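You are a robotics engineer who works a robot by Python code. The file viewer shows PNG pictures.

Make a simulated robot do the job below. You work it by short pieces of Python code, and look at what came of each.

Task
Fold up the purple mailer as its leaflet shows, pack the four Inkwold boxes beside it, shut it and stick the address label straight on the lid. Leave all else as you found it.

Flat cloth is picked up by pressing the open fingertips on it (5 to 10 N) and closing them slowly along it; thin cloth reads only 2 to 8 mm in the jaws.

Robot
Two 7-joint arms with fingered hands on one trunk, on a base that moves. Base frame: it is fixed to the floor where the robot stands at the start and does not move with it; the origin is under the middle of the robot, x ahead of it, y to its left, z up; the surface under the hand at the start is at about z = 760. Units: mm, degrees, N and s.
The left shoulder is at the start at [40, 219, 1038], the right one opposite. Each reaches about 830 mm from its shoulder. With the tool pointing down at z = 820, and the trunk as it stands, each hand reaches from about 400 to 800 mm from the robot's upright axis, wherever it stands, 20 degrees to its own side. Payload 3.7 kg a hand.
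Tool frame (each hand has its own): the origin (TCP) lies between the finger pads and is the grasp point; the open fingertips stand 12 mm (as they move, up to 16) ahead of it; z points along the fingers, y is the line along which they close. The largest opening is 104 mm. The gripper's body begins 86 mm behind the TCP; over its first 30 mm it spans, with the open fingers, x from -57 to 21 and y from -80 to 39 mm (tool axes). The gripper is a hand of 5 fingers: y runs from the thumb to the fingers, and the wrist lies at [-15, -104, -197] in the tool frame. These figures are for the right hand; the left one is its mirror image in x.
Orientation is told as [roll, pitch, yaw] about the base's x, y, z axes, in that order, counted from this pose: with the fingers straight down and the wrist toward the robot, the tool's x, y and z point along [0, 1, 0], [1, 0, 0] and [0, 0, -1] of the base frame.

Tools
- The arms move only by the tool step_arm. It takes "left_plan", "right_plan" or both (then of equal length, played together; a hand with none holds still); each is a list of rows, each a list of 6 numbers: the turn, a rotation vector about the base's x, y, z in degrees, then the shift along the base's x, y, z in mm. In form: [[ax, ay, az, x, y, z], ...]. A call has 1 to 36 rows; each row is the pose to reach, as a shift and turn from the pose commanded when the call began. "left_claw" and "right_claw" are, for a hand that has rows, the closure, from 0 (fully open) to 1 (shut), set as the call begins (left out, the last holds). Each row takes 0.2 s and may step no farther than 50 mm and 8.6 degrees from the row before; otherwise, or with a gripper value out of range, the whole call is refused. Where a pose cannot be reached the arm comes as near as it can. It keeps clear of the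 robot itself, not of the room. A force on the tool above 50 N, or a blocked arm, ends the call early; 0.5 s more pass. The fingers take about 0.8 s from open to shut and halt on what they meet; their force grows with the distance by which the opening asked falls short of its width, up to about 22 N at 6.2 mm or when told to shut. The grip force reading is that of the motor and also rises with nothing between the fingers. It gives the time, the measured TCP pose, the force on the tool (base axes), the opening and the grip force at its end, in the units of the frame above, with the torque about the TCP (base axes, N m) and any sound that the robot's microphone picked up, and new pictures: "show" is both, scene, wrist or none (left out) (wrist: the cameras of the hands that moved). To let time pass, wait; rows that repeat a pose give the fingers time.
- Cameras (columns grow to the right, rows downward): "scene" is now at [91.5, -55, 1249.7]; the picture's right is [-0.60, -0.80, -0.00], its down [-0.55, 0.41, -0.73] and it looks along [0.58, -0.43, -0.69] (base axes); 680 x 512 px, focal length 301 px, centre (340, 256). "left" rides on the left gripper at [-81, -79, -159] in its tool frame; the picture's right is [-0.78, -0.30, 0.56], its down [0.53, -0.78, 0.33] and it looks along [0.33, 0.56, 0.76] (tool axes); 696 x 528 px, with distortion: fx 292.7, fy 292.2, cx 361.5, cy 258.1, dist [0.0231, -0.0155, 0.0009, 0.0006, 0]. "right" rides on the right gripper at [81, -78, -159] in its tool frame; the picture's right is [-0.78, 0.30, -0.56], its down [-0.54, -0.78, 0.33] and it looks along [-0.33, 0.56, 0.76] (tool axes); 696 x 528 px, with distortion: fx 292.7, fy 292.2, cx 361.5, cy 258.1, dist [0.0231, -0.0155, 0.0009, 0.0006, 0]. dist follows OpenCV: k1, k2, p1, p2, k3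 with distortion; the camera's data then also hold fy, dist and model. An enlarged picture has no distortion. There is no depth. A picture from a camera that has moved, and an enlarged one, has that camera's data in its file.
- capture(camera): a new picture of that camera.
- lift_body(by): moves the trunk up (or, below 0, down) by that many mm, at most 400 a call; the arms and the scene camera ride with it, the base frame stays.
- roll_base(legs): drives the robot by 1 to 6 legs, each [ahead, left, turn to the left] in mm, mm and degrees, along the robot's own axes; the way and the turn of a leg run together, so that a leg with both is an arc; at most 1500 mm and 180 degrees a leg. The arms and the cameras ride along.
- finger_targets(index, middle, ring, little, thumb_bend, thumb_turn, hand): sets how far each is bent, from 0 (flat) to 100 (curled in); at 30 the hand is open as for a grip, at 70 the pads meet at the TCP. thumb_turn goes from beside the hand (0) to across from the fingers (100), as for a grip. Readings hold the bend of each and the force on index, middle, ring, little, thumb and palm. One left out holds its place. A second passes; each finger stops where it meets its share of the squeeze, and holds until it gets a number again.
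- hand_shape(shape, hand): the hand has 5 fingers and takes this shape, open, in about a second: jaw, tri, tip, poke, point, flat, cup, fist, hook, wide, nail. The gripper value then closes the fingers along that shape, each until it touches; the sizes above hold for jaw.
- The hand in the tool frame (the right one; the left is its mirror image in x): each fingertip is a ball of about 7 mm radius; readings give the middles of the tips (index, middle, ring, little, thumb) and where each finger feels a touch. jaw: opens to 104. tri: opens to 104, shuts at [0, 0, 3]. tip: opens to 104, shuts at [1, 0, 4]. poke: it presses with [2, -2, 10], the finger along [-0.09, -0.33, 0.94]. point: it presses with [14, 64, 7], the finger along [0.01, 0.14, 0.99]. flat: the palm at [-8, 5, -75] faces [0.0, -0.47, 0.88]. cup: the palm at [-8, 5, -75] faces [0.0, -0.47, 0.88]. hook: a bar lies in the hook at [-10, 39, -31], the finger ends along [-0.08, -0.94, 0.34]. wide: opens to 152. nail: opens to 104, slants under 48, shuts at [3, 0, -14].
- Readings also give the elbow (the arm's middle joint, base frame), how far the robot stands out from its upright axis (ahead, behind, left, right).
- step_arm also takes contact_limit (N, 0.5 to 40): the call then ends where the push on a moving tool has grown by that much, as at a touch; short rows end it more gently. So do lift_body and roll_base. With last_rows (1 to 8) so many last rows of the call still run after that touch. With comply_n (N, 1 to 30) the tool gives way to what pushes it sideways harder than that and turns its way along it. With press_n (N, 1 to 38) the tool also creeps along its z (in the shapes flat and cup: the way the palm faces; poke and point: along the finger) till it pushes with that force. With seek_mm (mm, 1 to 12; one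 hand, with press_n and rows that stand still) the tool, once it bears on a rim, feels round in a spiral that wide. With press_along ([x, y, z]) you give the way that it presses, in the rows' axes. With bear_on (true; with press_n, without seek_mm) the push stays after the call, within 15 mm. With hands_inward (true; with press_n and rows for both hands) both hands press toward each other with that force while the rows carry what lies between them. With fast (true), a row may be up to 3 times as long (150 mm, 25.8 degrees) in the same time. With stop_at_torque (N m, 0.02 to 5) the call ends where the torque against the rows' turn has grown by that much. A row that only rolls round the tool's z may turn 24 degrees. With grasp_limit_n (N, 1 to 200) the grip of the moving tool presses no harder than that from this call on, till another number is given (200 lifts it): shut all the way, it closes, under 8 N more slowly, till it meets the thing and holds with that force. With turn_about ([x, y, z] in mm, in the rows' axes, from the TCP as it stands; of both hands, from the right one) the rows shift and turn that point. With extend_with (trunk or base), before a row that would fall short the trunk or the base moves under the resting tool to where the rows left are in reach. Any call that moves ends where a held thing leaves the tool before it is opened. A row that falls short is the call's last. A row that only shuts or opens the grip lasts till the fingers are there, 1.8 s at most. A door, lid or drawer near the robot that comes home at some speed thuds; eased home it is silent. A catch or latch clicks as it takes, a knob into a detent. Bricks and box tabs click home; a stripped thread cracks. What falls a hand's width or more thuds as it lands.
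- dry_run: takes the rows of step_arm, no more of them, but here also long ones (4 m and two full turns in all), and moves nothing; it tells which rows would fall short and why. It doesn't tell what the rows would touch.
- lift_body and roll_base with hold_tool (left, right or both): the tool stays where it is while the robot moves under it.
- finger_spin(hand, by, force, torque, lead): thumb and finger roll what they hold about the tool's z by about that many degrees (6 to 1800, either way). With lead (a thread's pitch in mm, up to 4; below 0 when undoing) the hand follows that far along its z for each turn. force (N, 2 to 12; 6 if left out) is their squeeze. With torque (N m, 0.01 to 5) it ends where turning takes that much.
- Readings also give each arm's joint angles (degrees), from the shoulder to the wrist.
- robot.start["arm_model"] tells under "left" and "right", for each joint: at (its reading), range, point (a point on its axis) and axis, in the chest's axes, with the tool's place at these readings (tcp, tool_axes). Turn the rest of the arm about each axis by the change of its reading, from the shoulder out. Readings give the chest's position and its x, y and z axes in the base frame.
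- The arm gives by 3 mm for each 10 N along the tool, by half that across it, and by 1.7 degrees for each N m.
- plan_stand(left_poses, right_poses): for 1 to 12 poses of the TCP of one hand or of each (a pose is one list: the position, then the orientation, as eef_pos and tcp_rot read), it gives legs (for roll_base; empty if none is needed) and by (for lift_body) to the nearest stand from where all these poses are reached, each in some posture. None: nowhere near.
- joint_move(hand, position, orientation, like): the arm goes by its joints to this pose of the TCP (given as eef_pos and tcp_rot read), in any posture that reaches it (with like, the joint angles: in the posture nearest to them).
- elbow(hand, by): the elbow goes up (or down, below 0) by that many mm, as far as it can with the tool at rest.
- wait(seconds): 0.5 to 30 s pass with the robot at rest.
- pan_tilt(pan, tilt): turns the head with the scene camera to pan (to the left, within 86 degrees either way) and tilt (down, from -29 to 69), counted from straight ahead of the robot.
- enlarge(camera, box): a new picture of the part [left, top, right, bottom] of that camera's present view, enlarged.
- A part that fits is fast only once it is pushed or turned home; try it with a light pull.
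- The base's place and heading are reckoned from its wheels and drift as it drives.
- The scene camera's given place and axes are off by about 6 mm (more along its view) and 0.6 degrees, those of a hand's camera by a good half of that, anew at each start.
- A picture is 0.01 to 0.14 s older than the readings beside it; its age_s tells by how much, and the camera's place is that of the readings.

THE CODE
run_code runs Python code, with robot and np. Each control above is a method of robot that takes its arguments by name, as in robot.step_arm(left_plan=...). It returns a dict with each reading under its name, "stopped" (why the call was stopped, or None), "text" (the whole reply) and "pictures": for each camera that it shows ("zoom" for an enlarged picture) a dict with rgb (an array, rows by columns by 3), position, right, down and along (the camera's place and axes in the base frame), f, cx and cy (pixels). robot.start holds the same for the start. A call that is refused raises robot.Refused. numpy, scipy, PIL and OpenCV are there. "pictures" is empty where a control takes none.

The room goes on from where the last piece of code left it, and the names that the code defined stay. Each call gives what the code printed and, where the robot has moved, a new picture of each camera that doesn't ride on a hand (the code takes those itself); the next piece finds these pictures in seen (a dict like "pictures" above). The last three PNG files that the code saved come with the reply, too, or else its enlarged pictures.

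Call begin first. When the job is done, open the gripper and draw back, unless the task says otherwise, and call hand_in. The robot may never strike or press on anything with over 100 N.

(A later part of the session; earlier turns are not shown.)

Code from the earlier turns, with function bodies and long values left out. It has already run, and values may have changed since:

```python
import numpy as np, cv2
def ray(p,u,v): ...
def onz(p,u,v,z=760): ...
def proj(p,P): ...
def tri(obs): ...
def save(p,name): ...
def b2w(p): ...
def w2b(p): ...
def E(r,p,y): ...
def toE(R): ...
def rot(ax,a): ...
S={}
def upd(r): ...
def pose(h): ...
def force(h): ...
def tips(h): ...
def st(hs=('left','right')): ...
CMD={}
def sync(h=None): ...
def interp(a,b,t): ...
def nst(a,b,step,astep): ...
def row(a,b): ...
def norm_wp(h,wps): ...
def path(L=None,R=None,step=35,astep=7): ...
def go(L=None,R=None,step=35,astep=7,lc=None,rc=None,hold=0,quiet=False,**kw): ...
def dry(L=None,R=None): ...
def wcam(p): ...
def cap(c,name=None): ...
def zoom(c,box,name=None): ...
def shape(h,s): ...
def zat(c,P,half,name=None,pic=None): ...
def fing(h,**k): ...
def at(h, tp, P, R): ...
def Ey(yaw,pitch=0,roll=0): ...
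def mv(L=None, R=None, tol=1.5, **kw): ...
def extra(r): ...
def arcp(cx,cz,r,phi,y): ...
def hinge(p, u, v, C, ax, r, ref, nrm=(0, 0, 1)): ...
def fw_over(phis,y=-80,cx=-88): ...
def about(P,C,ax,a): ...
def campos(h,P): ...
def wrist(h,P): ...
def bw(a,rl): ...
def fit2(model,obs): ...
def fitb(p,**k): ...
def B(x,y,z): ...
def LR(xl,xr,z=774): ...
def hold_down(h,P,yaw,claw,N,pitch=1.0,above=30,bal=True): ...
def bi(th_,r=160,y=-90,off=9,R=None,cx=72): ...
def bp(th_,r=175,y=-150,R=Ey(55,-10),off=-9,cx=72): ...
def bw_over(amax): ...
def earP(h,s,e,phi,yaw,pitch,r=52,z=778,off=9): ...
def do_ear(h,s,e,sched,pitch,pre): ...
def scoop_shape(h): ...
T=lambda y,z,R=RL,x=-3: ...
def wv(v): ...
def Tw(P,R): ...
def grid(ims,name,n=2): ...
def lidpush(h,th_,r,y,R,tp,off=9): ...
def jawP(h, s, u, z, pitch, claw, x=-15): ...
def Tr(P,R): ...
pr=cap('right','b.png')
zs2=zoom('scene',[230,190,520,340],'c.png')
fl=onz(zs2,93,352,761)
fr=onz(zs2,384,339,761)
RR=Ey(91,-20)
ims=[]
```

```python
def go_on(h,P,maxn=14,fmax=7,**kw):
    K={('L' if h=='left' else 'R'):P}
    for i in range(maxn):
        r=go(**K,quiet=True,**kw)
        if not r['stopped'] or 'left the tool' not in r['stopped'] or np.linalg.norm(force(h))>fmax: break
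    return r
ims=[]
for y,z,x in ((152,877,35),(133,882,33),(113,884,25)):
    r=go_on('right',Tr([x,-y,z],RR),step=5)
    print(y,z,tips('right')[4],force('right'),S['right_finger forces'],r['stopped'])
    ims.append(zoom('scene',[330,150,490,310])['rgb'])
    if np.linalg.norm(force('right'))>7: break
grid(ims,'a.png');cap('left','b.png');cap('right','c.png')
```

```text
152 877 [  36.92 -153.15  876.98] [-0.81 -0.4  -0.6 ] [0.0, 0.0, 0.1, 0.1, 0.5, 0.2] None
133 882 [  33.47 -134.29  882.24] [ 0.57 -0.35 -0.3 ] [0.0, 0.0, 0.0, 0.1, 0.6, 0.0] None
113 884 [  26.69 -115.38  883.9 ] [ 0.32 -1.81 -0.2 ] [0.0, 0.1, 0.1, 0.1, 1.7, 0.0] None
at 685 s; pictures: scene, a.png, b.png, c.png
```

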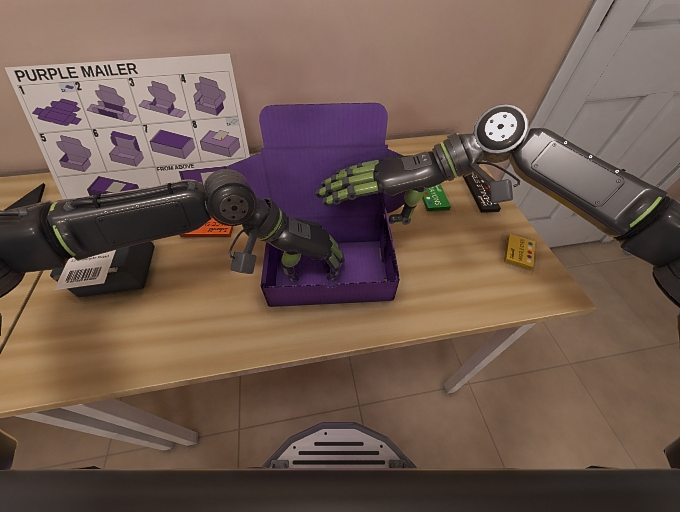

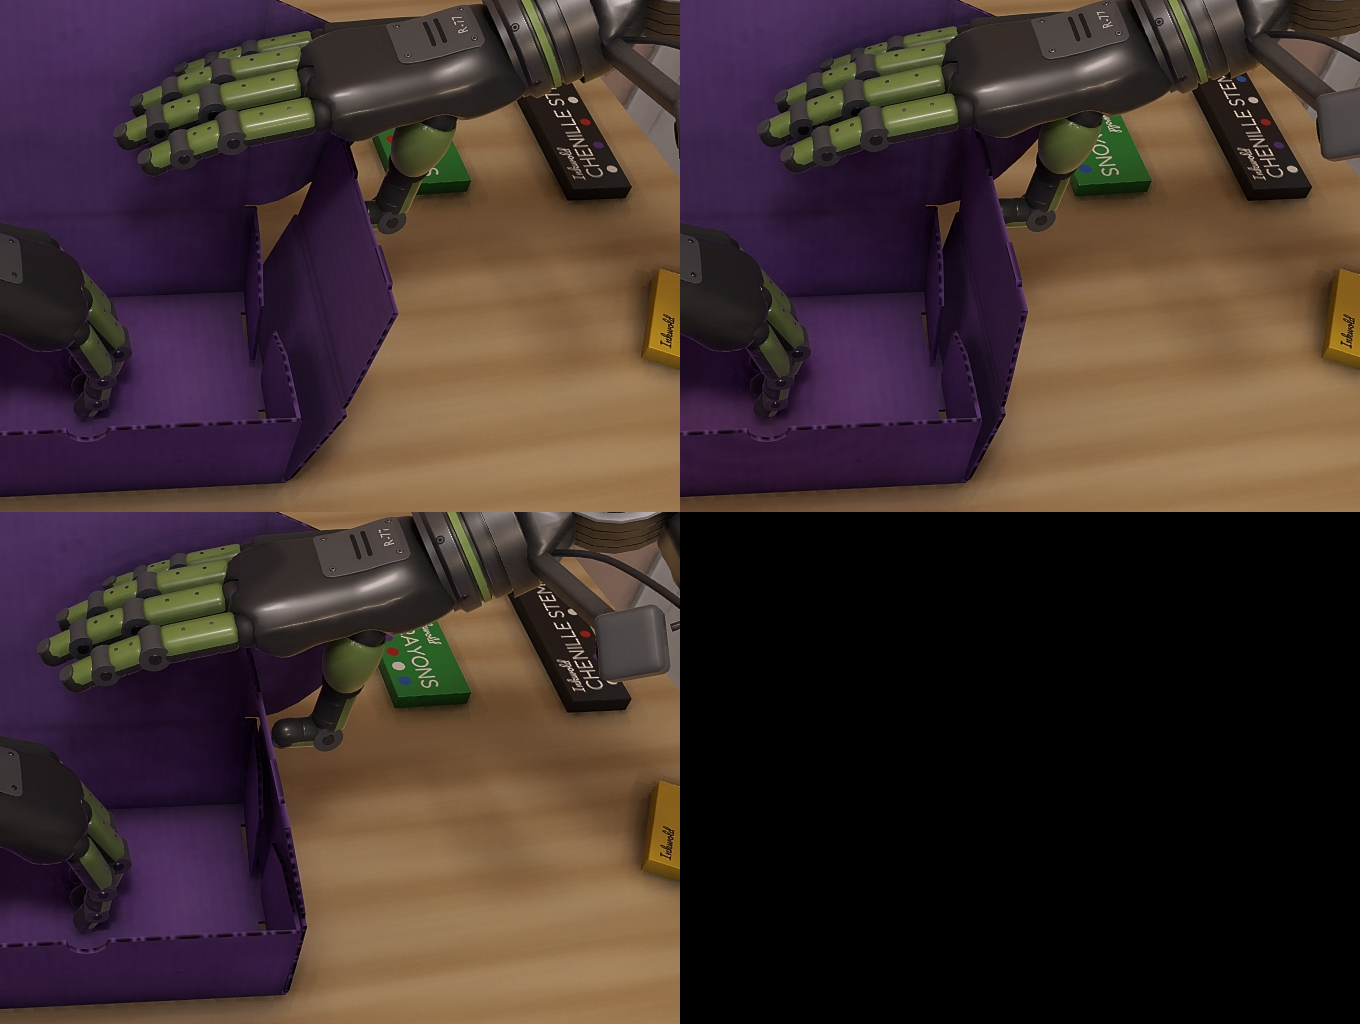

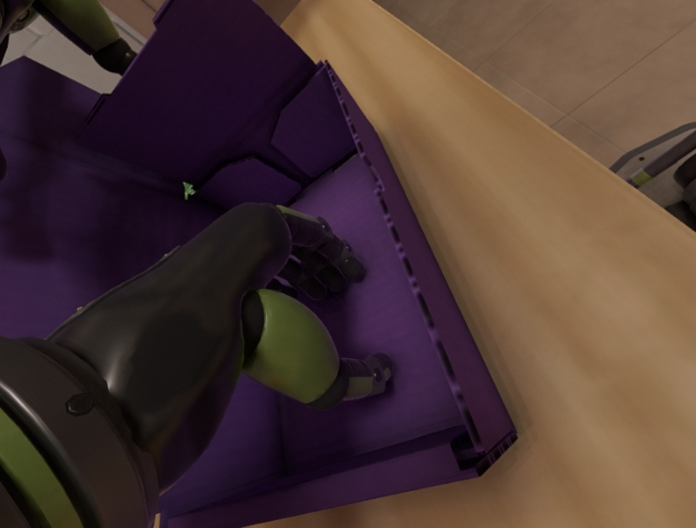

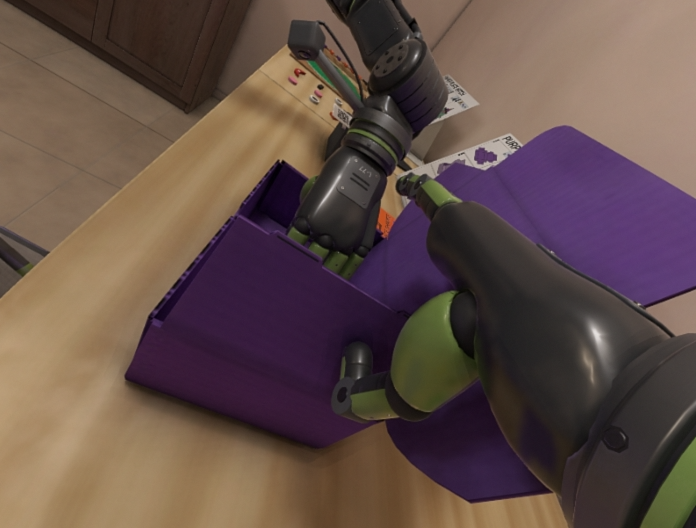

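```python
pr=cap('right');pl=cap('left')
print(onz(pr,470,502,903),tri([(pr,470,502),(pl,25,57)]))
print(onz(pr,385,423,835),onz(pr,315,447,761),onz(pr,125,378,761))
print(tips('right'))
```

```text
[  82.   -171.34  903.  ] (array([  74.49, -167.07,  936.41]), [24.664545864347705, 24.664545864347698])
[  90.47 -117.59  835.  ] [  79.44 -119.84  761.  ] [ -68.01 -124.94  761.  ]
[[  12.73   -0.85  936.13]
 [  35.5    10.35  933.13]
 [  58.27    2.39  936.07]
 [  78.42  -23.5   939.89]
 [  26.69 -115.38  883.9 ]]
at 685 s; pictures: none, as the robot has not moved
```

```python
for y,z,x in ((150,878,10),(215,866,-10),(255,890,-15)): go_on('right',Tr([x,-y,z],RR),step=10)
mv(R=([-10,-320,920],Ey(90,-20)),quiet=True)
shape('right','jaw'); go(R=(None,),rc=0.3,hold=4,quiet=True)
zs2=zoom('scene',[330,150,490,310],'b.png')
mv(R=[jawP('right',-1,250,900,-22,0.3),jawP('right',-1,240,853,-22,0.3)],quiet=True)
ims=[]
for seg in ([(215,853),(195,868),(168,882)],[(140,889),(118,888)],[(102,887),(88,882)],[(76,875),(66,866)]):
    for u,z in seg: r=go_on('right',jawP('right',-1,u,z,-22,0.3),step=5)
    print(seg[-1],tips('right')[1],force('right'),S['right_finger forces'],r['stopped'])
    ims.append(zoom('scene',[320,170,480,310])['rgb'])
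    if np.linalg.norm(force('right'))>6: break
grid(ims,'a.png');cap('left','c.png')
```

```text
(168, 882) [   9.32 -171.69  881.17] [-1.13 -0.83 -0.5 ] [0.0, 0.2, 0.1, 0.0, 0.1, 0.1] None
(118, 888) [   6.01 -120.73  886.73] [ 0.   -0.94  0.1 ] [0.1, 0.5, 0.0, 0.0, 0.0, 0.0] None
(88, 882) [  6.52 -89.71 881.08] [ 0.16 -2.5   1.4 ] [2.5, 0.0, 0.0, 0.0, 0.0, 0.1] None
(66, 866) [  6.29 -66.42 867.23] [ 0.19 -2.36  1.6 ] [0.4, 1.8, 0.0, 0.0, 0.0, 0.1] None
at 709 s; pictures: scene, b.png, a.png, c.png
```

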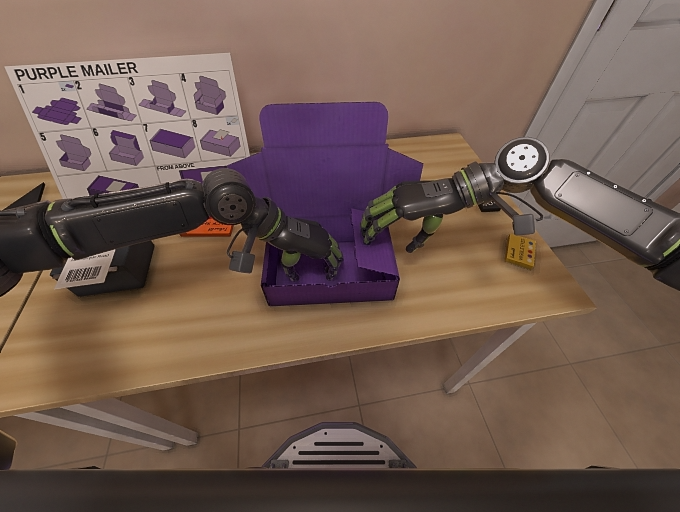

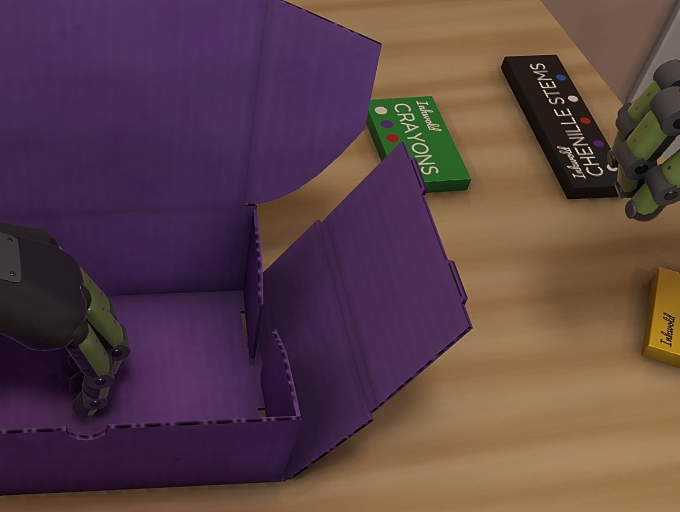

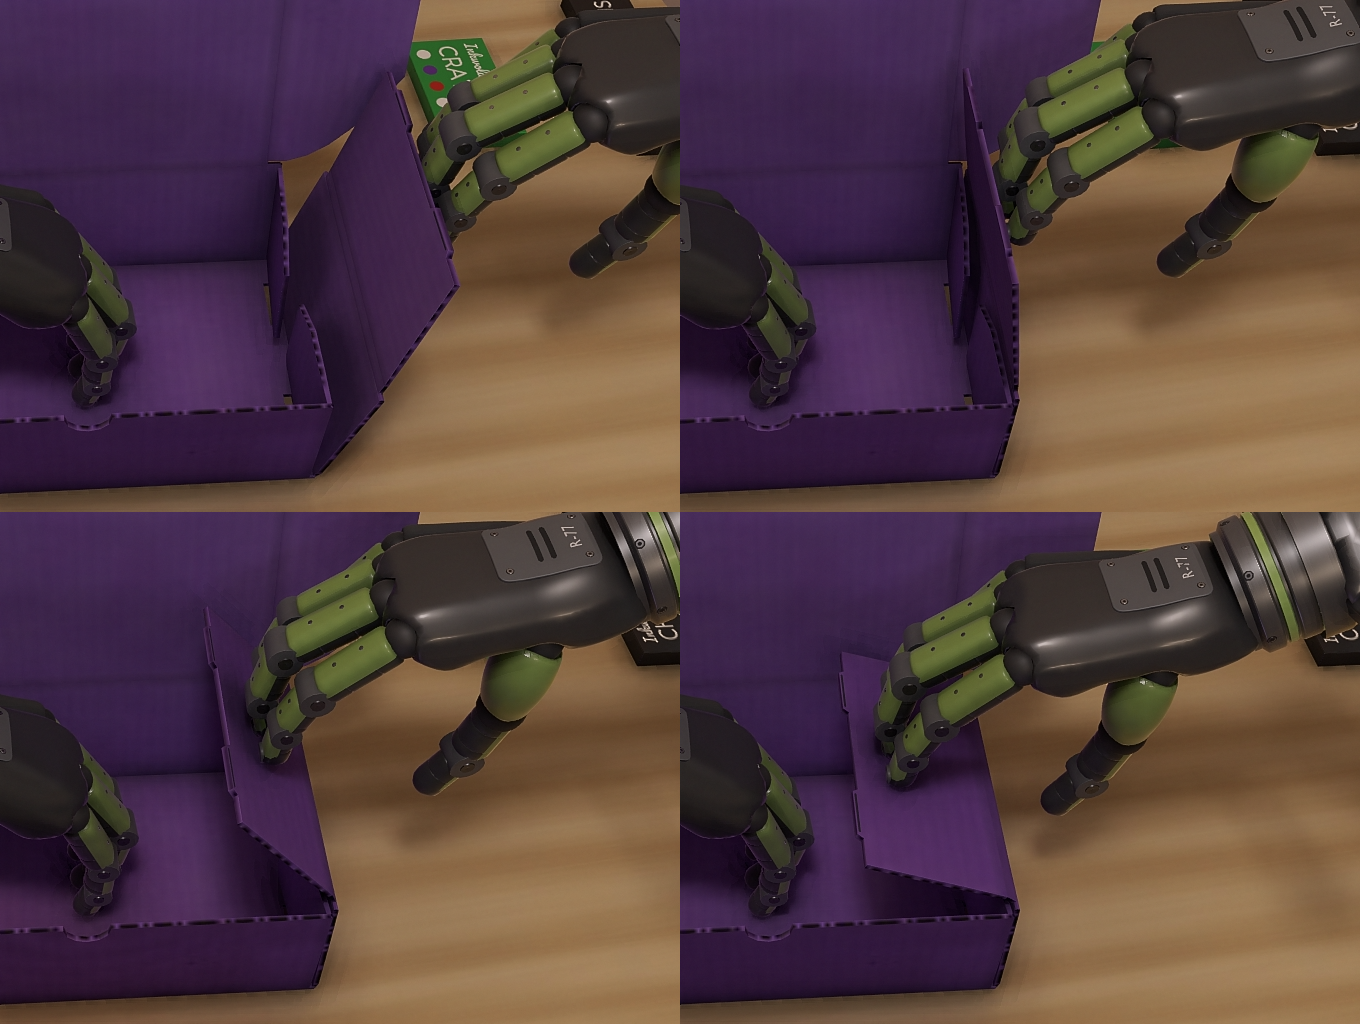

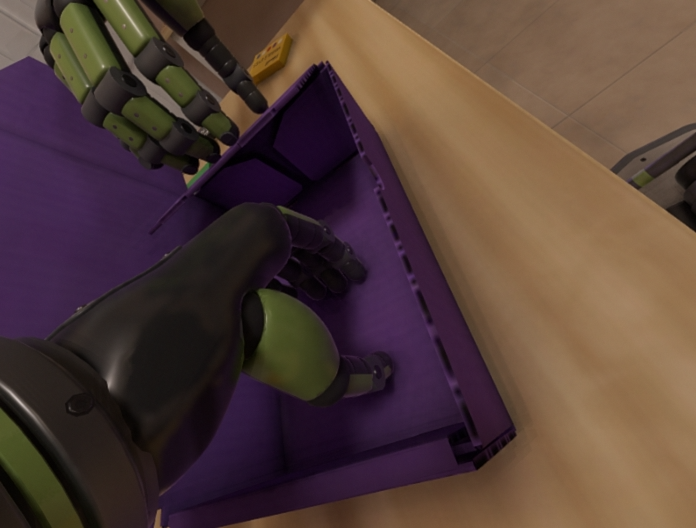

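```python
ims=[]
for u,z,p,c in ((56,845,-20,0.42),(59.5,818,-10,0.52),(71,800,-3,0.63),(80,794,-1,0.72),(90,791,0,0.82)):
    r=go(R=jawP('right',-1,u,z,p,c),rc=c,step=4,astep=2,quiet=True)
    if r['stopped']: r=go_on('right',jawP('right',-1,u,z,p,c),step=4,astep=2,fmax=12)
    print((u,z),tips('right')[[1,4]].ravel(),force('right'),S['right_gripper_width'],S['right_finger forces'],r['stopped']);extra(r)
    ims.append(zoom('scene',[320,170,480,310])['rgb'])
    if np.linalg.norm(force('right'))>14: break
grid(ims[1:],'a.png');cap('left','c.png')
```

```text
(56, 845) [   7.17  -57.64  844.58   -2.78 -129.1   818.22] [-0.73 -0.34  1.4 ] 60.1 [0.1, 1.5, 0.0, 0.0, 0.0, 0.0] None
  >> left_touch: [[-9.9, 36.7, 11.5], [8.1, 31.6, 11.6], -, -, [-5.0, -36.8, 10.8]]
  >> right_touch: [-, [-11.1, 37.4, 11.7], -, -, -]
(59.5, 818) [   6.38  -65.36  821.75   -3.28 -124.99  811.56] [-0.29 -2.91  5.8 ] 45.2 [1.9, 0.5, 1.1, 0.0, 2.4, 0.1] None
  >> left_touch: [[-9.7, 38.3, 12.7], [6.1, 30.8, 11.9], -, -, [-2.8, -34.6, 11.1]]
  >> right_touch: [[6.2, 25.1, 7.7], [-14.1, 28.7, 11.0], [-31.4, 24.4, 8.3], -, [-0.4, -23.1, 4.8]]
(71, 800) [   7.75  -73.73  800.37   -2.69 -123.89  800.77] [ 0.86 -3.24  5.5 ] 36.1 [2.6, 0.0, 0.1, 0.0, 5.7, 0.0] None
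  >> left_touch: [[-9.6, 37.9, 11.0], [6.7, 30.4, 11.8], -, -, [-3.3, -35.2, 12.4]]
  >> right_touch: [[5.6, 18.0, 6.1], -, -, -, [-0.7, -18.6, 3.0]]
(80, 794) [   7.31  -87.73  796.57   -2.79 -123.58  796.57] [-0.4  -6.29  5.9 ] 29.2 [2.8, 0.0, 0.1, 0.1, 10.4, 0.0] None
  >> left_touch: [[-10.1, 37.0, 11.5], [7.2, 31.8, 11.9], -, -, [-2.8, -35.5, 11.8]]
  >> right_touch: [[5.8, 12.3, 4.6], -, -, -, [0.7, -11.0, 1.5]]
(90, 791) [   7.52  -93.59  795.36   -2.81 -124.55  797.7 ] [ 0.28 -3.25  8.  ] 21.8 [10.2, 2.6, 1.3, 0.0, 17.4, 0.0] None
  >> left_touch: [[-10.8, 36.4, 11.7], [6.9, 30.7, 11.8], -, -, [-3.2, -36.6, 11.0]]
  >> right_touch: [[6.2, 11.8, 4.0], [-11.0, 12.1, 3.6], [-27.4, 10.9, 0.3], -, [0.4, -9.6, 1.1]]
at 716 s; pictures: scene, a.png, c.png
```

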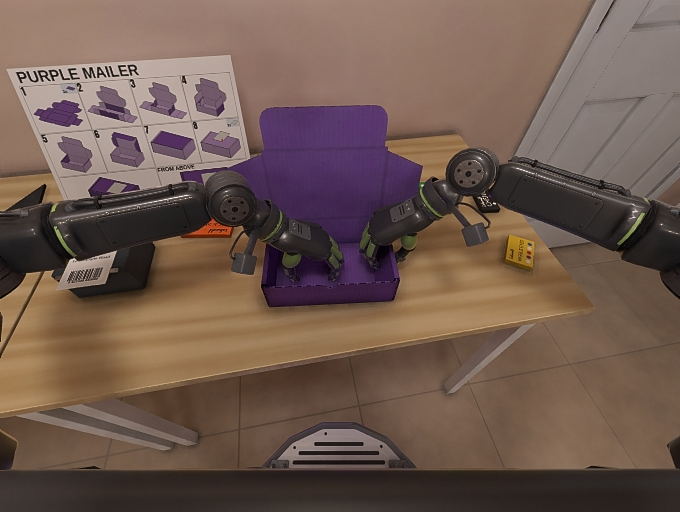

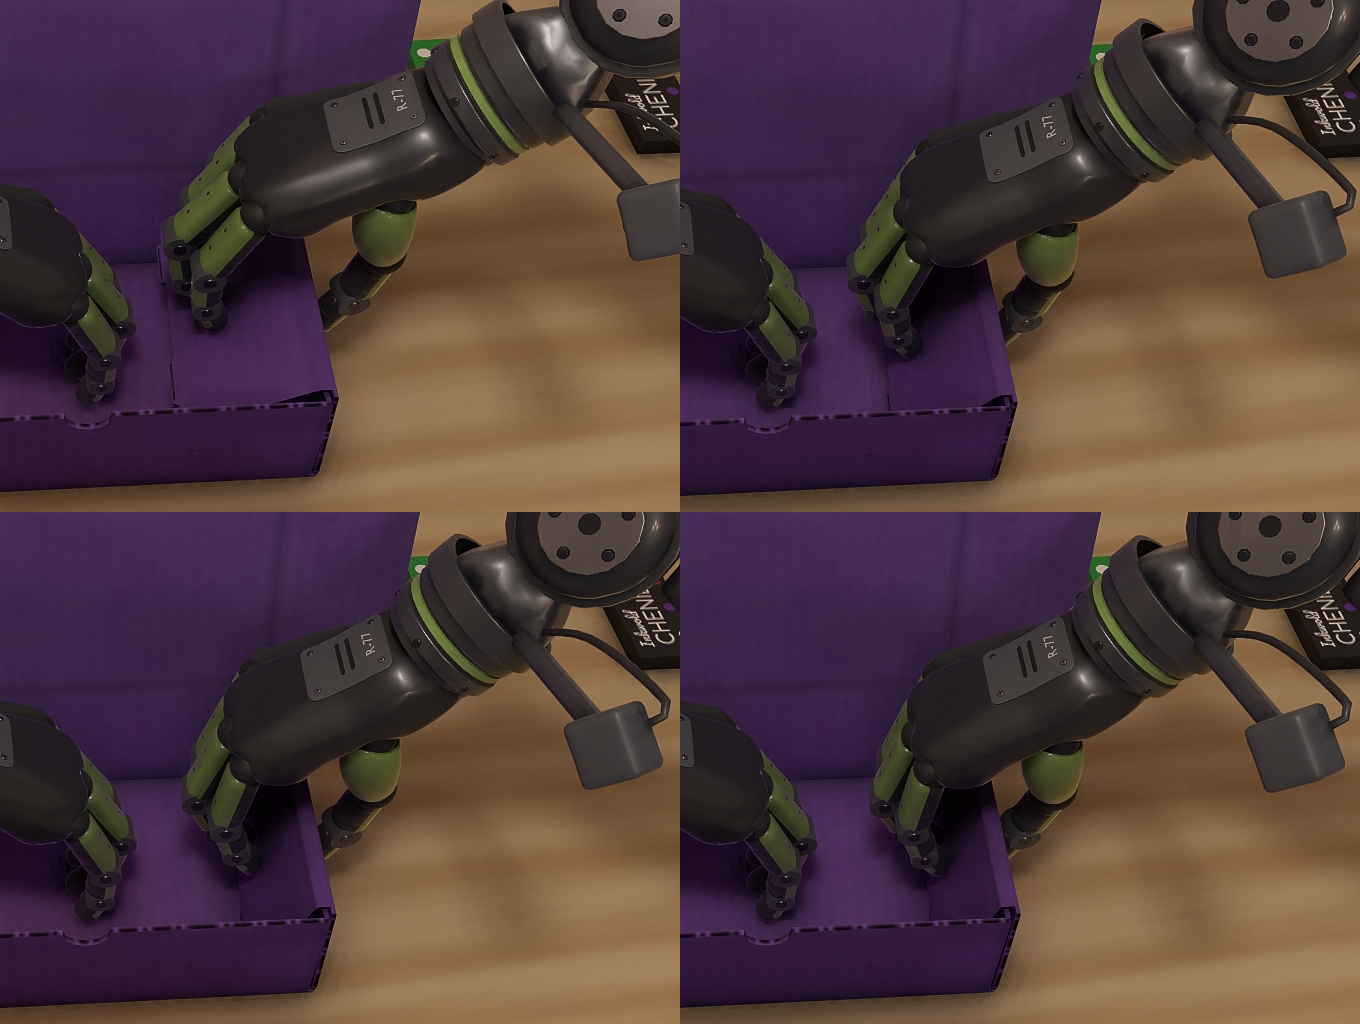

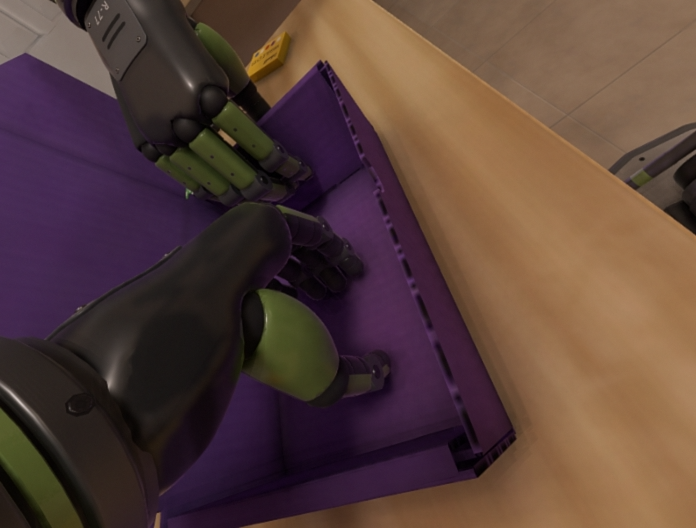

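```python
r=go(R=(CMD['right'][0]+[0,-4,1],None),rc=1.0,step=2,hold=2,quiet=True)
for k in range(6):
    print(pose('right')[0],force('right'),S['right_gripper_width'],S['right_finger forces'],r['stopped']);extra(r)
    if S['right_gripper_width']<12.5 or force('right')[2]<-6: break
    r=go(R=(CMD['right'][0]+[0,-0.8,2.5],None),step=2,hold=2,quiet=True)
if S['right_gripper_width']<12.5:
    p=CMD['right'][0]
    go(R=(p+[0,0,-7],None),step=2,hold=3)
    go(R=(p+[0,0,-2],None),quiet=True)
    for c in (0.85,0.75,0.6):
        r=go(R=(None,),rc=c,hold=2,quiet=True);extra(r);print(S['right_gripper_width'],S['right_finger forces'])
cap('left','c.png')
```

```text
[  -2.09 -111.23  797.4 ] [2.28 1.44 5.3 ] 20.1 [11.7, 3.9, 2.4, 0.0, 16.5, 0.1] None
  >> left_touch: [[-10.1, 38.1, 11.7], [6.6, 30.9, 12.3], -, -, [-2.7, -35.1, 12.3]]
  >> right_touch: [[6.3, 12.0, 5.3], [-10.8, 12.0, 4.3], [-26.9, 11.7, 1.2], -, [1.3, -7.8, 0.9]]
[  -3.55 -113.22  797.8 ] [2.18 2.92 0.9 ] 17.4 [11.7, 4.3, 1.4, 0.2, 15.2, 0.0] None
  >> left_touch: [[-10.5, 38.2, 11.9], [7.1, 30.2, 12.0], -, -, [-2.6, -34.8, 11.5]]
  >> right_touch: [[5.2, 9.7, 3.8], [-10.7, 9.7, 2.4], [-27.1, 9.8, 0.0], -, [1.6, -5.8, 0.9]]
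[  -4.51 -116.19  798.7 ] [ 1.03 -2.19 -1.4 ] 10.4 [9.2, 3.4, 0.5, 1.2, 15.6, 0.0] None
  >> left_touch: [[-9.7, 37.0, 10.7], [7.3, 31.0, 10.9], -, -, [-3.9, -36.6, 11.6]]
  >> right_touch: [[7.5, 6.2, 3.1], [-11.3, 6.4, 2.3], [-28.1, 5.8, -1.1], [-43.6, 6.1, -12.9], [-0.2, -2.5, 0.2]]
  >> left_touch: [[-9.7, 36.5, 12.5], [7.2, 31.4, 12.0], -, -, [-3.0, -36.2, 11.2]]
  >> right_touch: [[4.9, 5.4, 3.2], [-10.5, 5.3, 1.9], [-26.6, 6.4, -1.2], [-43.7, 6.1, -11.9], [0.4, -4.8, 2.1]]
right p [  -4.  -115.1  798.3] e [-0.1 -0.1 91.2] F [ 0.3 -3.1  5.2] w 9.1 ff [9.3, 4.7, 0.6, 0.7, 18.1, 0.0] j [ 75  44 -82 100 104 -61 -44]
  >> left_touch: [[-10.2, 37.7, 11.8], [7.3, 31.1, 12.4], -, -, [-3.4, -35.5, 12.3]]
  >> right_touch: [-, [-10.7, 5.3, 3.0], -, -, -]
16.1 [0.0, 0.4, 0.0, 0.1, 0.0, 0.0]
  >> left_touch: [[-10.9, 37.1, 11.7], [7.4, 30.3, 11.9], -, -, [-3.7, -36.9, 12.1]]
25.9 [0.0, 0.0, 0.1, 0.0, 0.0, 0.0]
  >> left_touch: [[-10.4, 36.9, 11.8], [7.3, 31.5, 12.6], -, -, [-2.9, -36.4, 12.2]]
41.9 [0.1, 0.0, 0.0, 0.1, 0.0, 0.1]
at 726 s; pictures: scene, c.png
```

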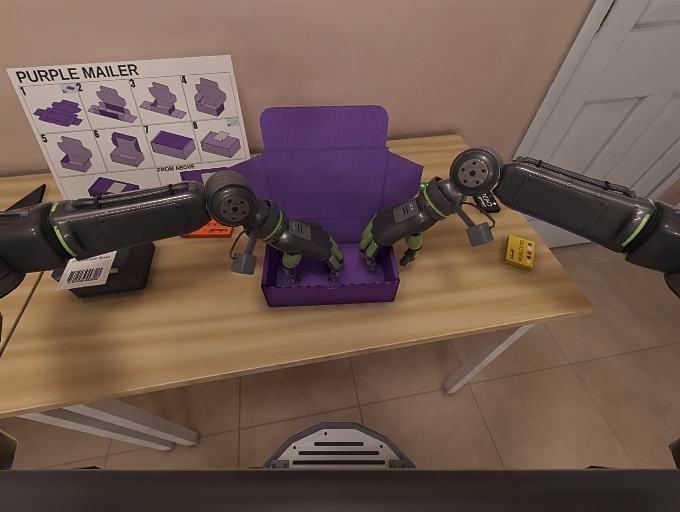

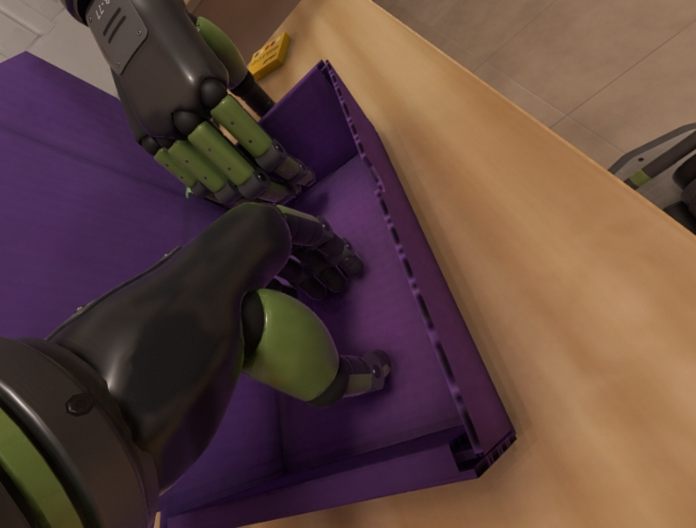

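```python
def upd(r):
    for k,v in r.items():
        if k not in('pictures',): S[k]=v
    for l in r['text'].split('\n'):
        if l.startswith('heard'): print('  **',r.get('time'),l)
    return r
print([k for k in S if k not in robot.start],S.get('heard'))
sync('right')
go(R=(CMD['right'][0]+[0,0,85],None),quiet=True)
mv(R=([-20,-230,900],Ey(60,0)),quiet=True)
sync('left')
go(L=(CMD['left'][0]+[0,0,85],None),quiet=True)
pl=cap('left');pr=cap('right')
zat('left',B(0,-104,770),90,'a.png');
mv(L=([-20,230,900],Ey(-60,0)),R=([-20,-40,870],Ey(85,0)),quiet=True)
zat('right',B(0,104,770),90,'b.png');
zoom('scene',[250,200,420,320],'c.png')
```

```text
["left joints allow a turn about the tool's z of", "right joints allow a turn about the tool's z of", 'left_mean force', 'right_mean force', 'left_touch', 'stopped in row 5 (left hand)', 'left_still pressing with', 'right_touch', 'stopped in row 9 (right hand)', 'stopped in row 4 (right hand)', 'stopped in row 5 (right hand)', 'stopped in row 6 (right hand)', 'stopped in row 7 (right hand)', 'stopped in row 10 (right hand)', 'right hand out of reach, approached as far as the arm can', 'stopped in row 4 (left hand)', 'stopped in row 7 (left hand)', 'stopped in row 3 (left hand)', 'stopped in row 8 (right hand)', 'stopped in row 9 (left hand)', 'right_still pressing with', 'stopped in row 11 (left hand)', 'stopped in row 8 (left hand)', 'stopped in row 12 (left hand)', 'stopped in row 3 (right hand)', 'heard', 'stopped in row 2 (right hand)', 'stopped in row 1 (right hand)'] click, click
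at 735 s; pictures: scene, a.png, b.png, c.png
```

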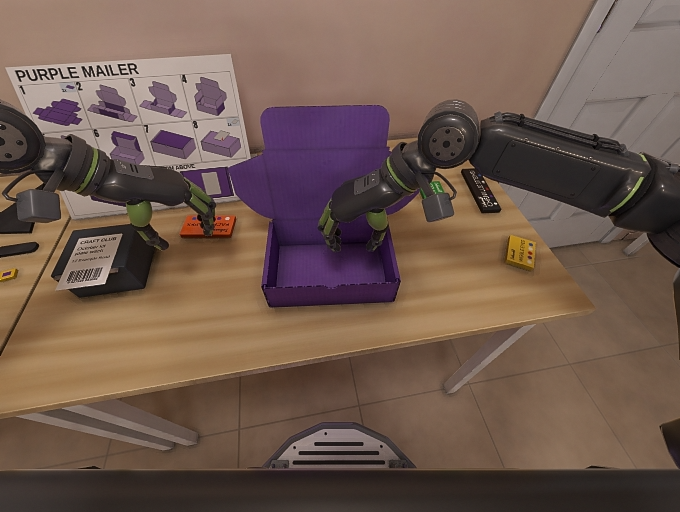

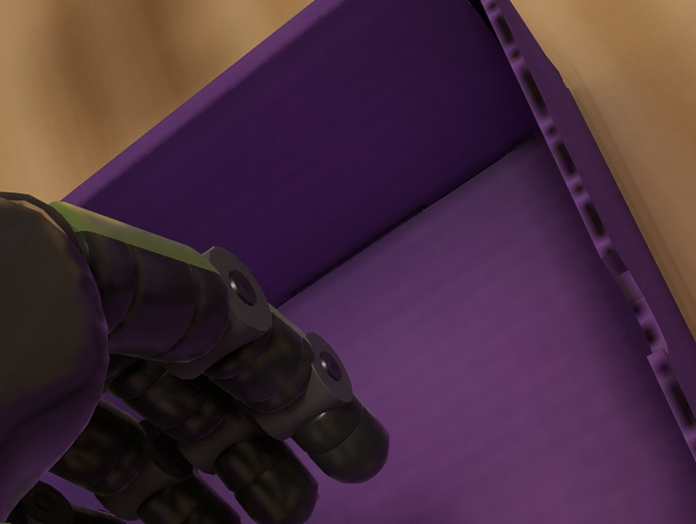

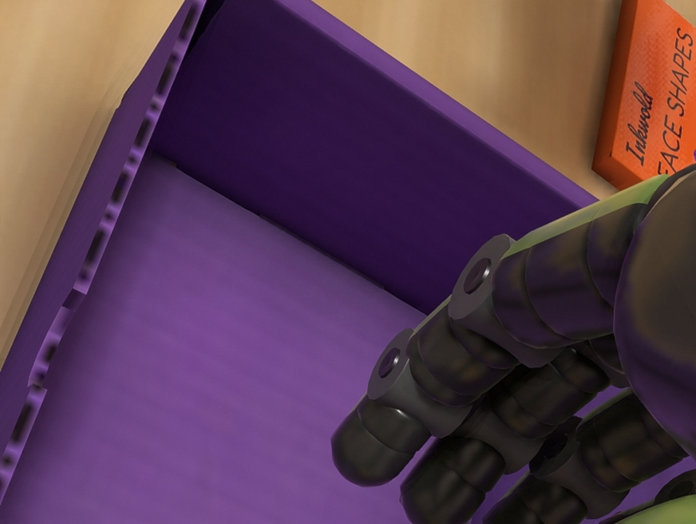

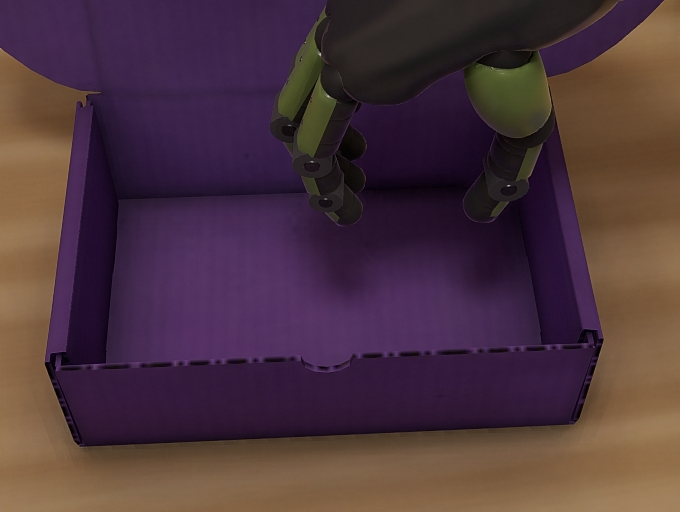

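```python
g=B(0,-110,790)
mv(R=[(g+[0,0,80],Ey(92,0))],rc=0.6,quiet=True)
mv(R=(g,None),quiet=True,step=15)
go(R=(None,),rc=1.0,hold=4)
go(R=(None,),hold=8,press_n=14)
zat('left',B(0,-104,770),70,'a.png');
sync('right')
go(R=(CMD['right'][0]+[0,0,3],None),hold=2)
for c in (0.85,0.6):
    r=go(R=(None,),rc=c,hold=4,quiet=True);print(S['right_gripper_width'],S['right_finger forces'])
go(R=(g+[0,0,85],None),quiet=True)
zat('left',B(0,-104,770),70,'b.png');
```

```text
>> right_touch: [[9.6, 2.2, 4.1], [-9.9, 1.9, 1.5], [-26.9, 0.1, -1.3], [-41.8, -1.1, -12.8], [2.2, -6.8, 2.0]]
right p [  10.3 -113.4  789.5] e [ 0.2 -0.5 92. ] F [-1.  -0.1 -0.3] w 5.0 ff [13.7, 3.2, 2.0, 0.4, 19.1, 0.0] j [ 73  42 -80  95 104 -62 -48]
  ** 744.7 heard: click, click
  >> right_touch: [[8.8, 2.7, 4.7], [-10.0, 0.9, 1.9], [-27.2, 0.0, -1.0], -, [1.5, -7.1, 2.0]]
  >> heard: click, click
right p [   9.9 -111.9  789.1] e [-0.4 -0.6 91.9] F [-1.3 -1.3 14.6] w 5.3 ff [15.2, 3.6, 2.6, 0.2, 23.2, 0.0] j [ 73  42 -80  95 104 -62 -48]
  >> right_touch: [[8.0, 2.8, 3.1], [-9.5, 0.8, 1.6], [-26.8, -0.2, -0.5], -, [1.8, -6.4, 1.8]]
right p [   9.7 -111.8  789.4] e [-0.1 -0.5 92.1] F [-1.3 -0.4  8. ] w 5.1 ff [14.7, 3.6, 2.4, 0.1, 21.9, 0.1] j [ 73  42 -80  95 104 -62 -48]
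16.5 [0.1, 0.0, 0.0, 0.0, 0.0, 0.0]
42.3 [0.0, 0.1, 0.0, 0.1, 0.1, 0.0]
at 751 s; pictures: scene, a.png, b.png
```

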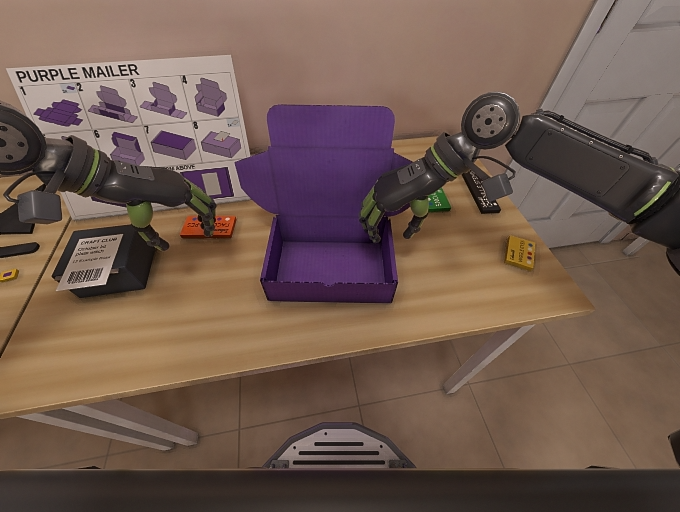

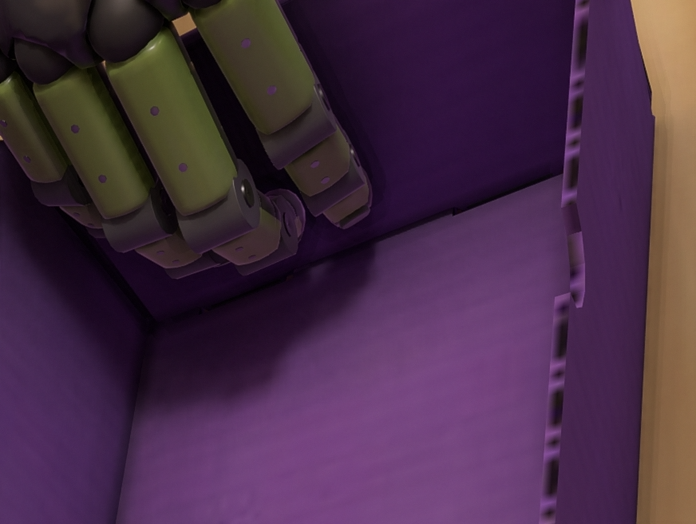

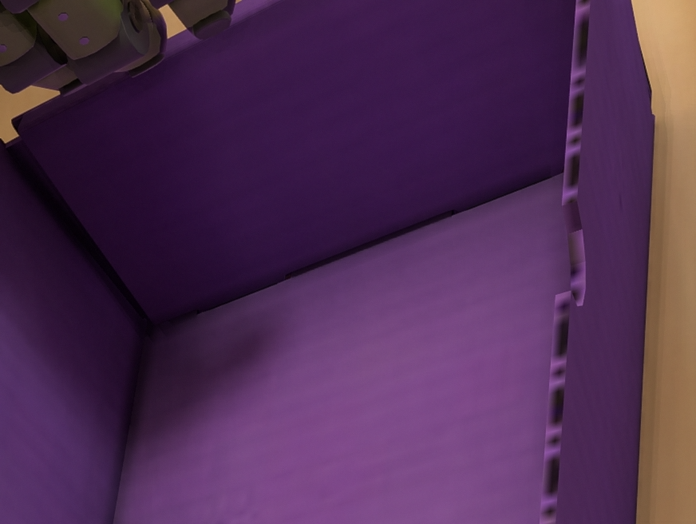

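```python
mv(R=([-20,-250,920],Ey(60,0)),quiet=True)
zs2=zoom('scene',[250,200,420,320],'c.png')
```

```text
at 754 s; pictures: scene, c.png
```

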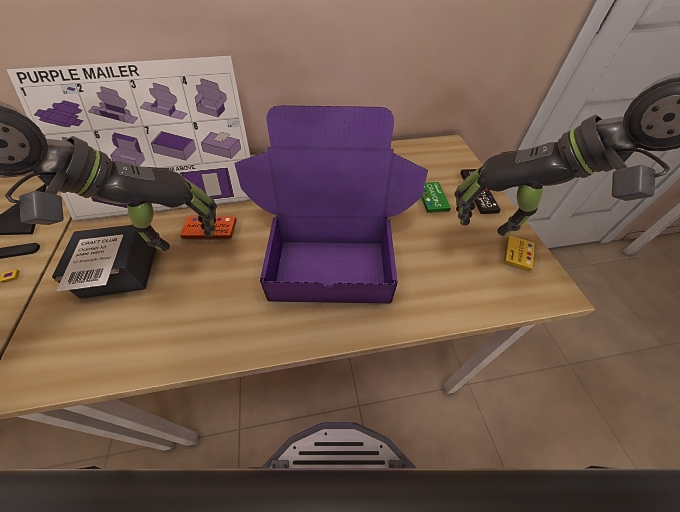

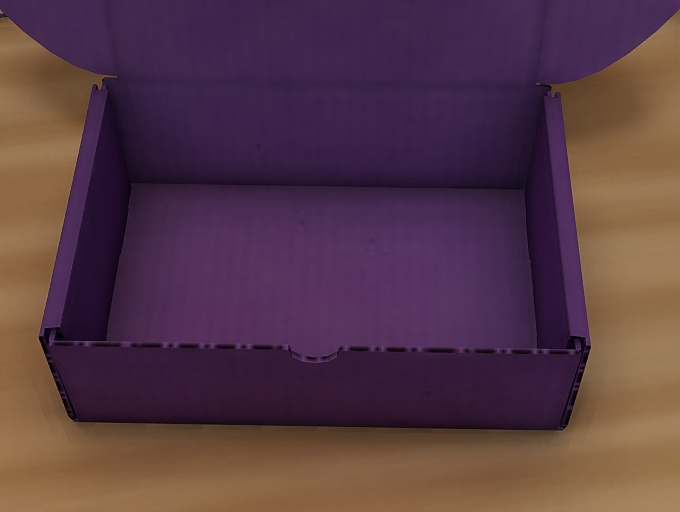

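```python
def fitbox(p,flb,frb,flt,frt,blt=None,brt=None):
    M=[(-76.5,115),(-76.5,-115),(-76.5,115),(-76.5,-115)];O=[onz(p,*flb,761),onz(p,*frb,761),onz(p,*flt,834),onz(p,*frt,834)]
    if blt: M+=[(75,115),(75,-115)];O+=[onz(p,*blt,834),onz(p,*brt,834)]
    print(np.array(O)[:,:2].round(1).tolist())
    return fit2(M,O)
BC,BA,e=fitbox(zs2,(72,420),(566,429),(39,337),(591,345),(92,85),(561,93));print(BC,BA,e)
g=B(0,110,790)
mv(L=[(g+[0,0,80],Ey(-90+BA-3,0))],lc=0.6,quiet=True)
mv(L=(g,None),quiet=True,step=15)
go(L=(None,),lc=1.0,hold=4)
go(L=(None,),hold=8,press_n=14)
sync('left')
go(L=(CMD['left'][0]+[0,0,3],None),hold=2,quiet=True)
for c in (0.85,0.6): r=go(L=(None,),lc=c,hold=4,quiet=True)
go(L=(g+[0,0,85],None),quiet=True)
zat('right',B(0,104,770),70,'b.png')
mv(L=([20,240,900],Ey(-60,0)),quiet=True)
zs2=zoom('scene',[250,200,420,320],'c.png')
```

```text
[[-55.2, 117.8], [-65.7, -115.4], [-56.3, 117.9], [-65.9, -116.0], [94.4, 112.3], [83.1, -122.2]]
[15.04 -2.07] -2.493947257074371 2.7773043436075113
  >> left_touch: [[-3.1, 4.6, 3.8], [10.5, 2.5, 3.9], [25.3, -1.4, -0.8], -, [0.5, -6.7, 3.2]]
left p [ 20.4 107.1 790.3] e [ -0.1   0.1 -95.3] F [0.3 0.5 0.6] w 1.8 ff [13.2, 5.9, 0.8, 0.0, 19.6, 0.1] j [ 75  46 -83  94 109 -63 -54]
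  >> left_touch: [[-2.2, 1.9, 3.1], [10.2, 1.6, 2.8], [27.2, 0.7, -1.1], [39.7, 0.4, -12.8], [-0.2, -7.1, 3.2]]
left p [ 19.5 107.8 788.5] e [  0.1   0.1 -95.4] F [-4.1  3.2 13.1] w 2.6 ff [11.7, 7.6, 3.2, 1.0, 26.1, 0.1] j [ 75  46 -83  94 109 -63 -54]
at 774 s; pictures: scene, b.png, c.png
```

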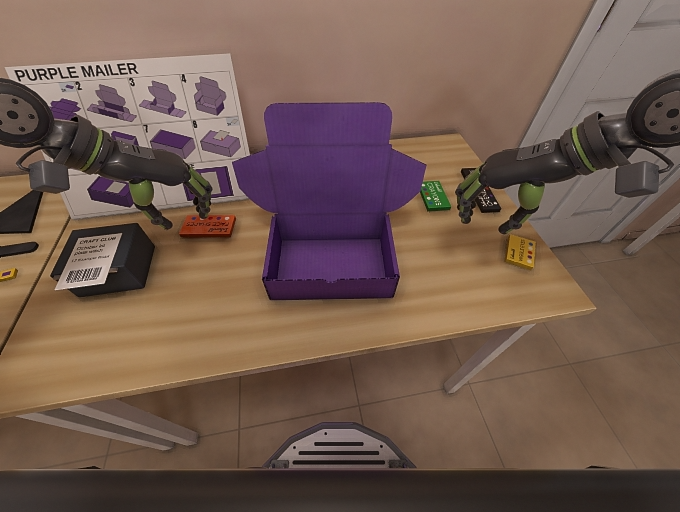

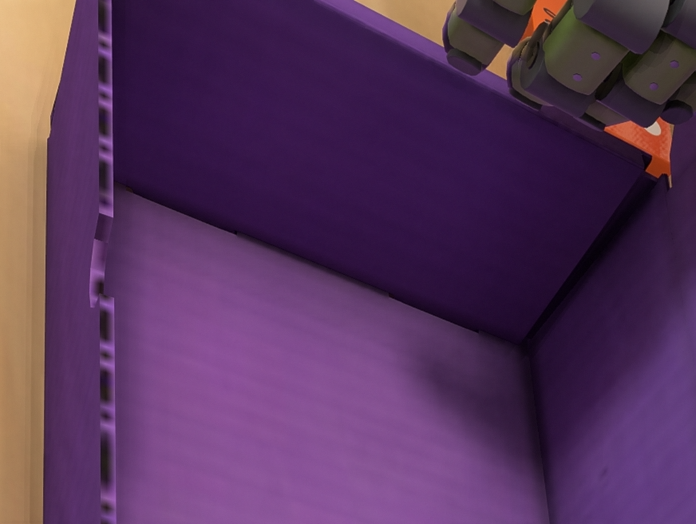

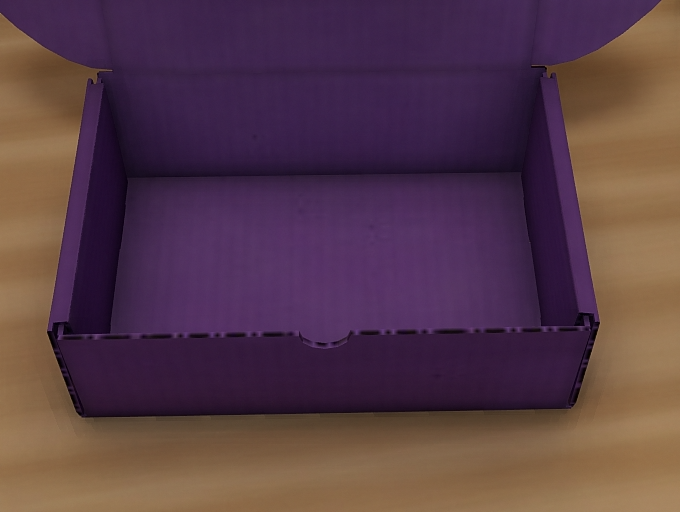

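```python
BC,BA,e=fitbox(zs2,(80,416),(575,407),(48,331),(600,322),(86,80),(556,73));print(BC,BA,e)
mv(L=([60,330,930],Ey(-20,0)),R=([60,-400,940],Ey(0,0)),quiet=True)
za=zoom('scene',[400,150,560,280],'a.png')
pl=cap('left','b.png');pr=cap('right','c.png')
```

```text
[[-55.3, 113.2], [-56.1, -120.5], [-55.8, 113.2], [-56.9, -120.7], [94.0, 114.4], [93.3, -120.6]]
[19.85 -3.53] -0.09076575124212301 3.096433525268523
at 778 s; pictures: scene, a.png, b.png, c.png
```

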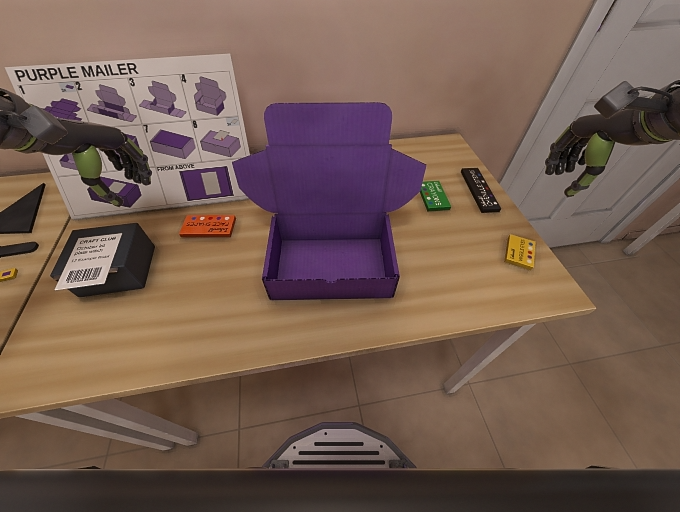

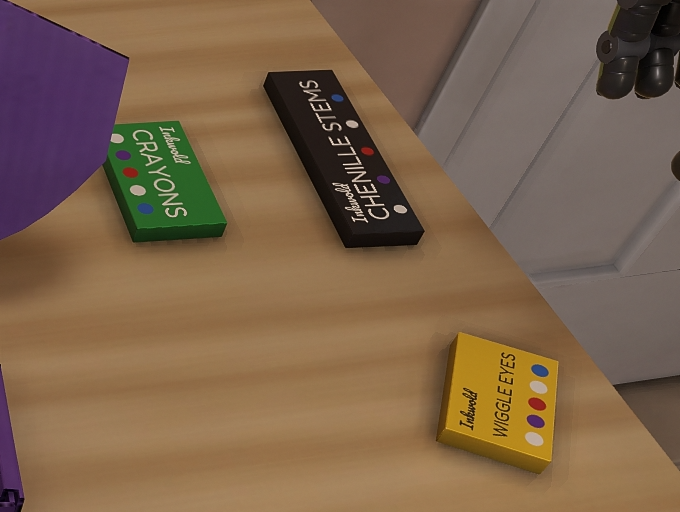

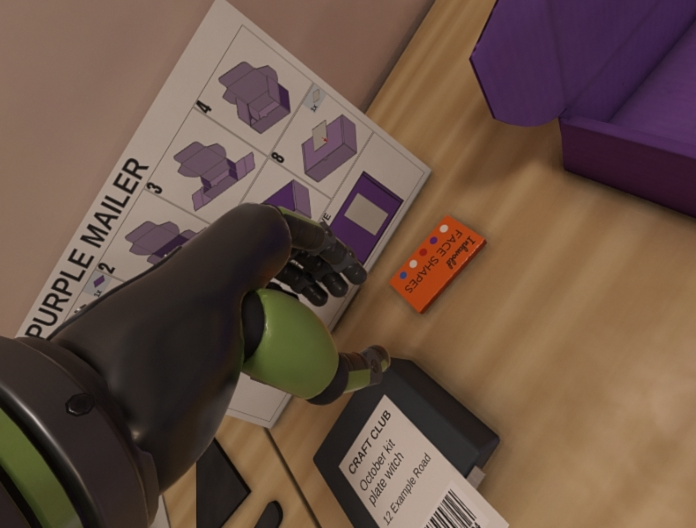

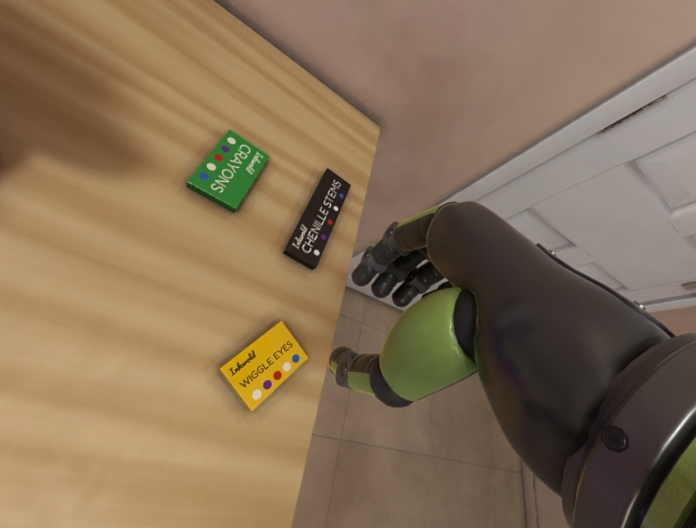

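```python
z1=zoom('right',[175,115,365,275],'a.png')
z2=zoom('right',[200,310,330,420],'b.png')
z3=zoom('left',[375,205,505,320],'c.png')
```

```text
at 778 s; pictures: a.png, b.png, c.png
```

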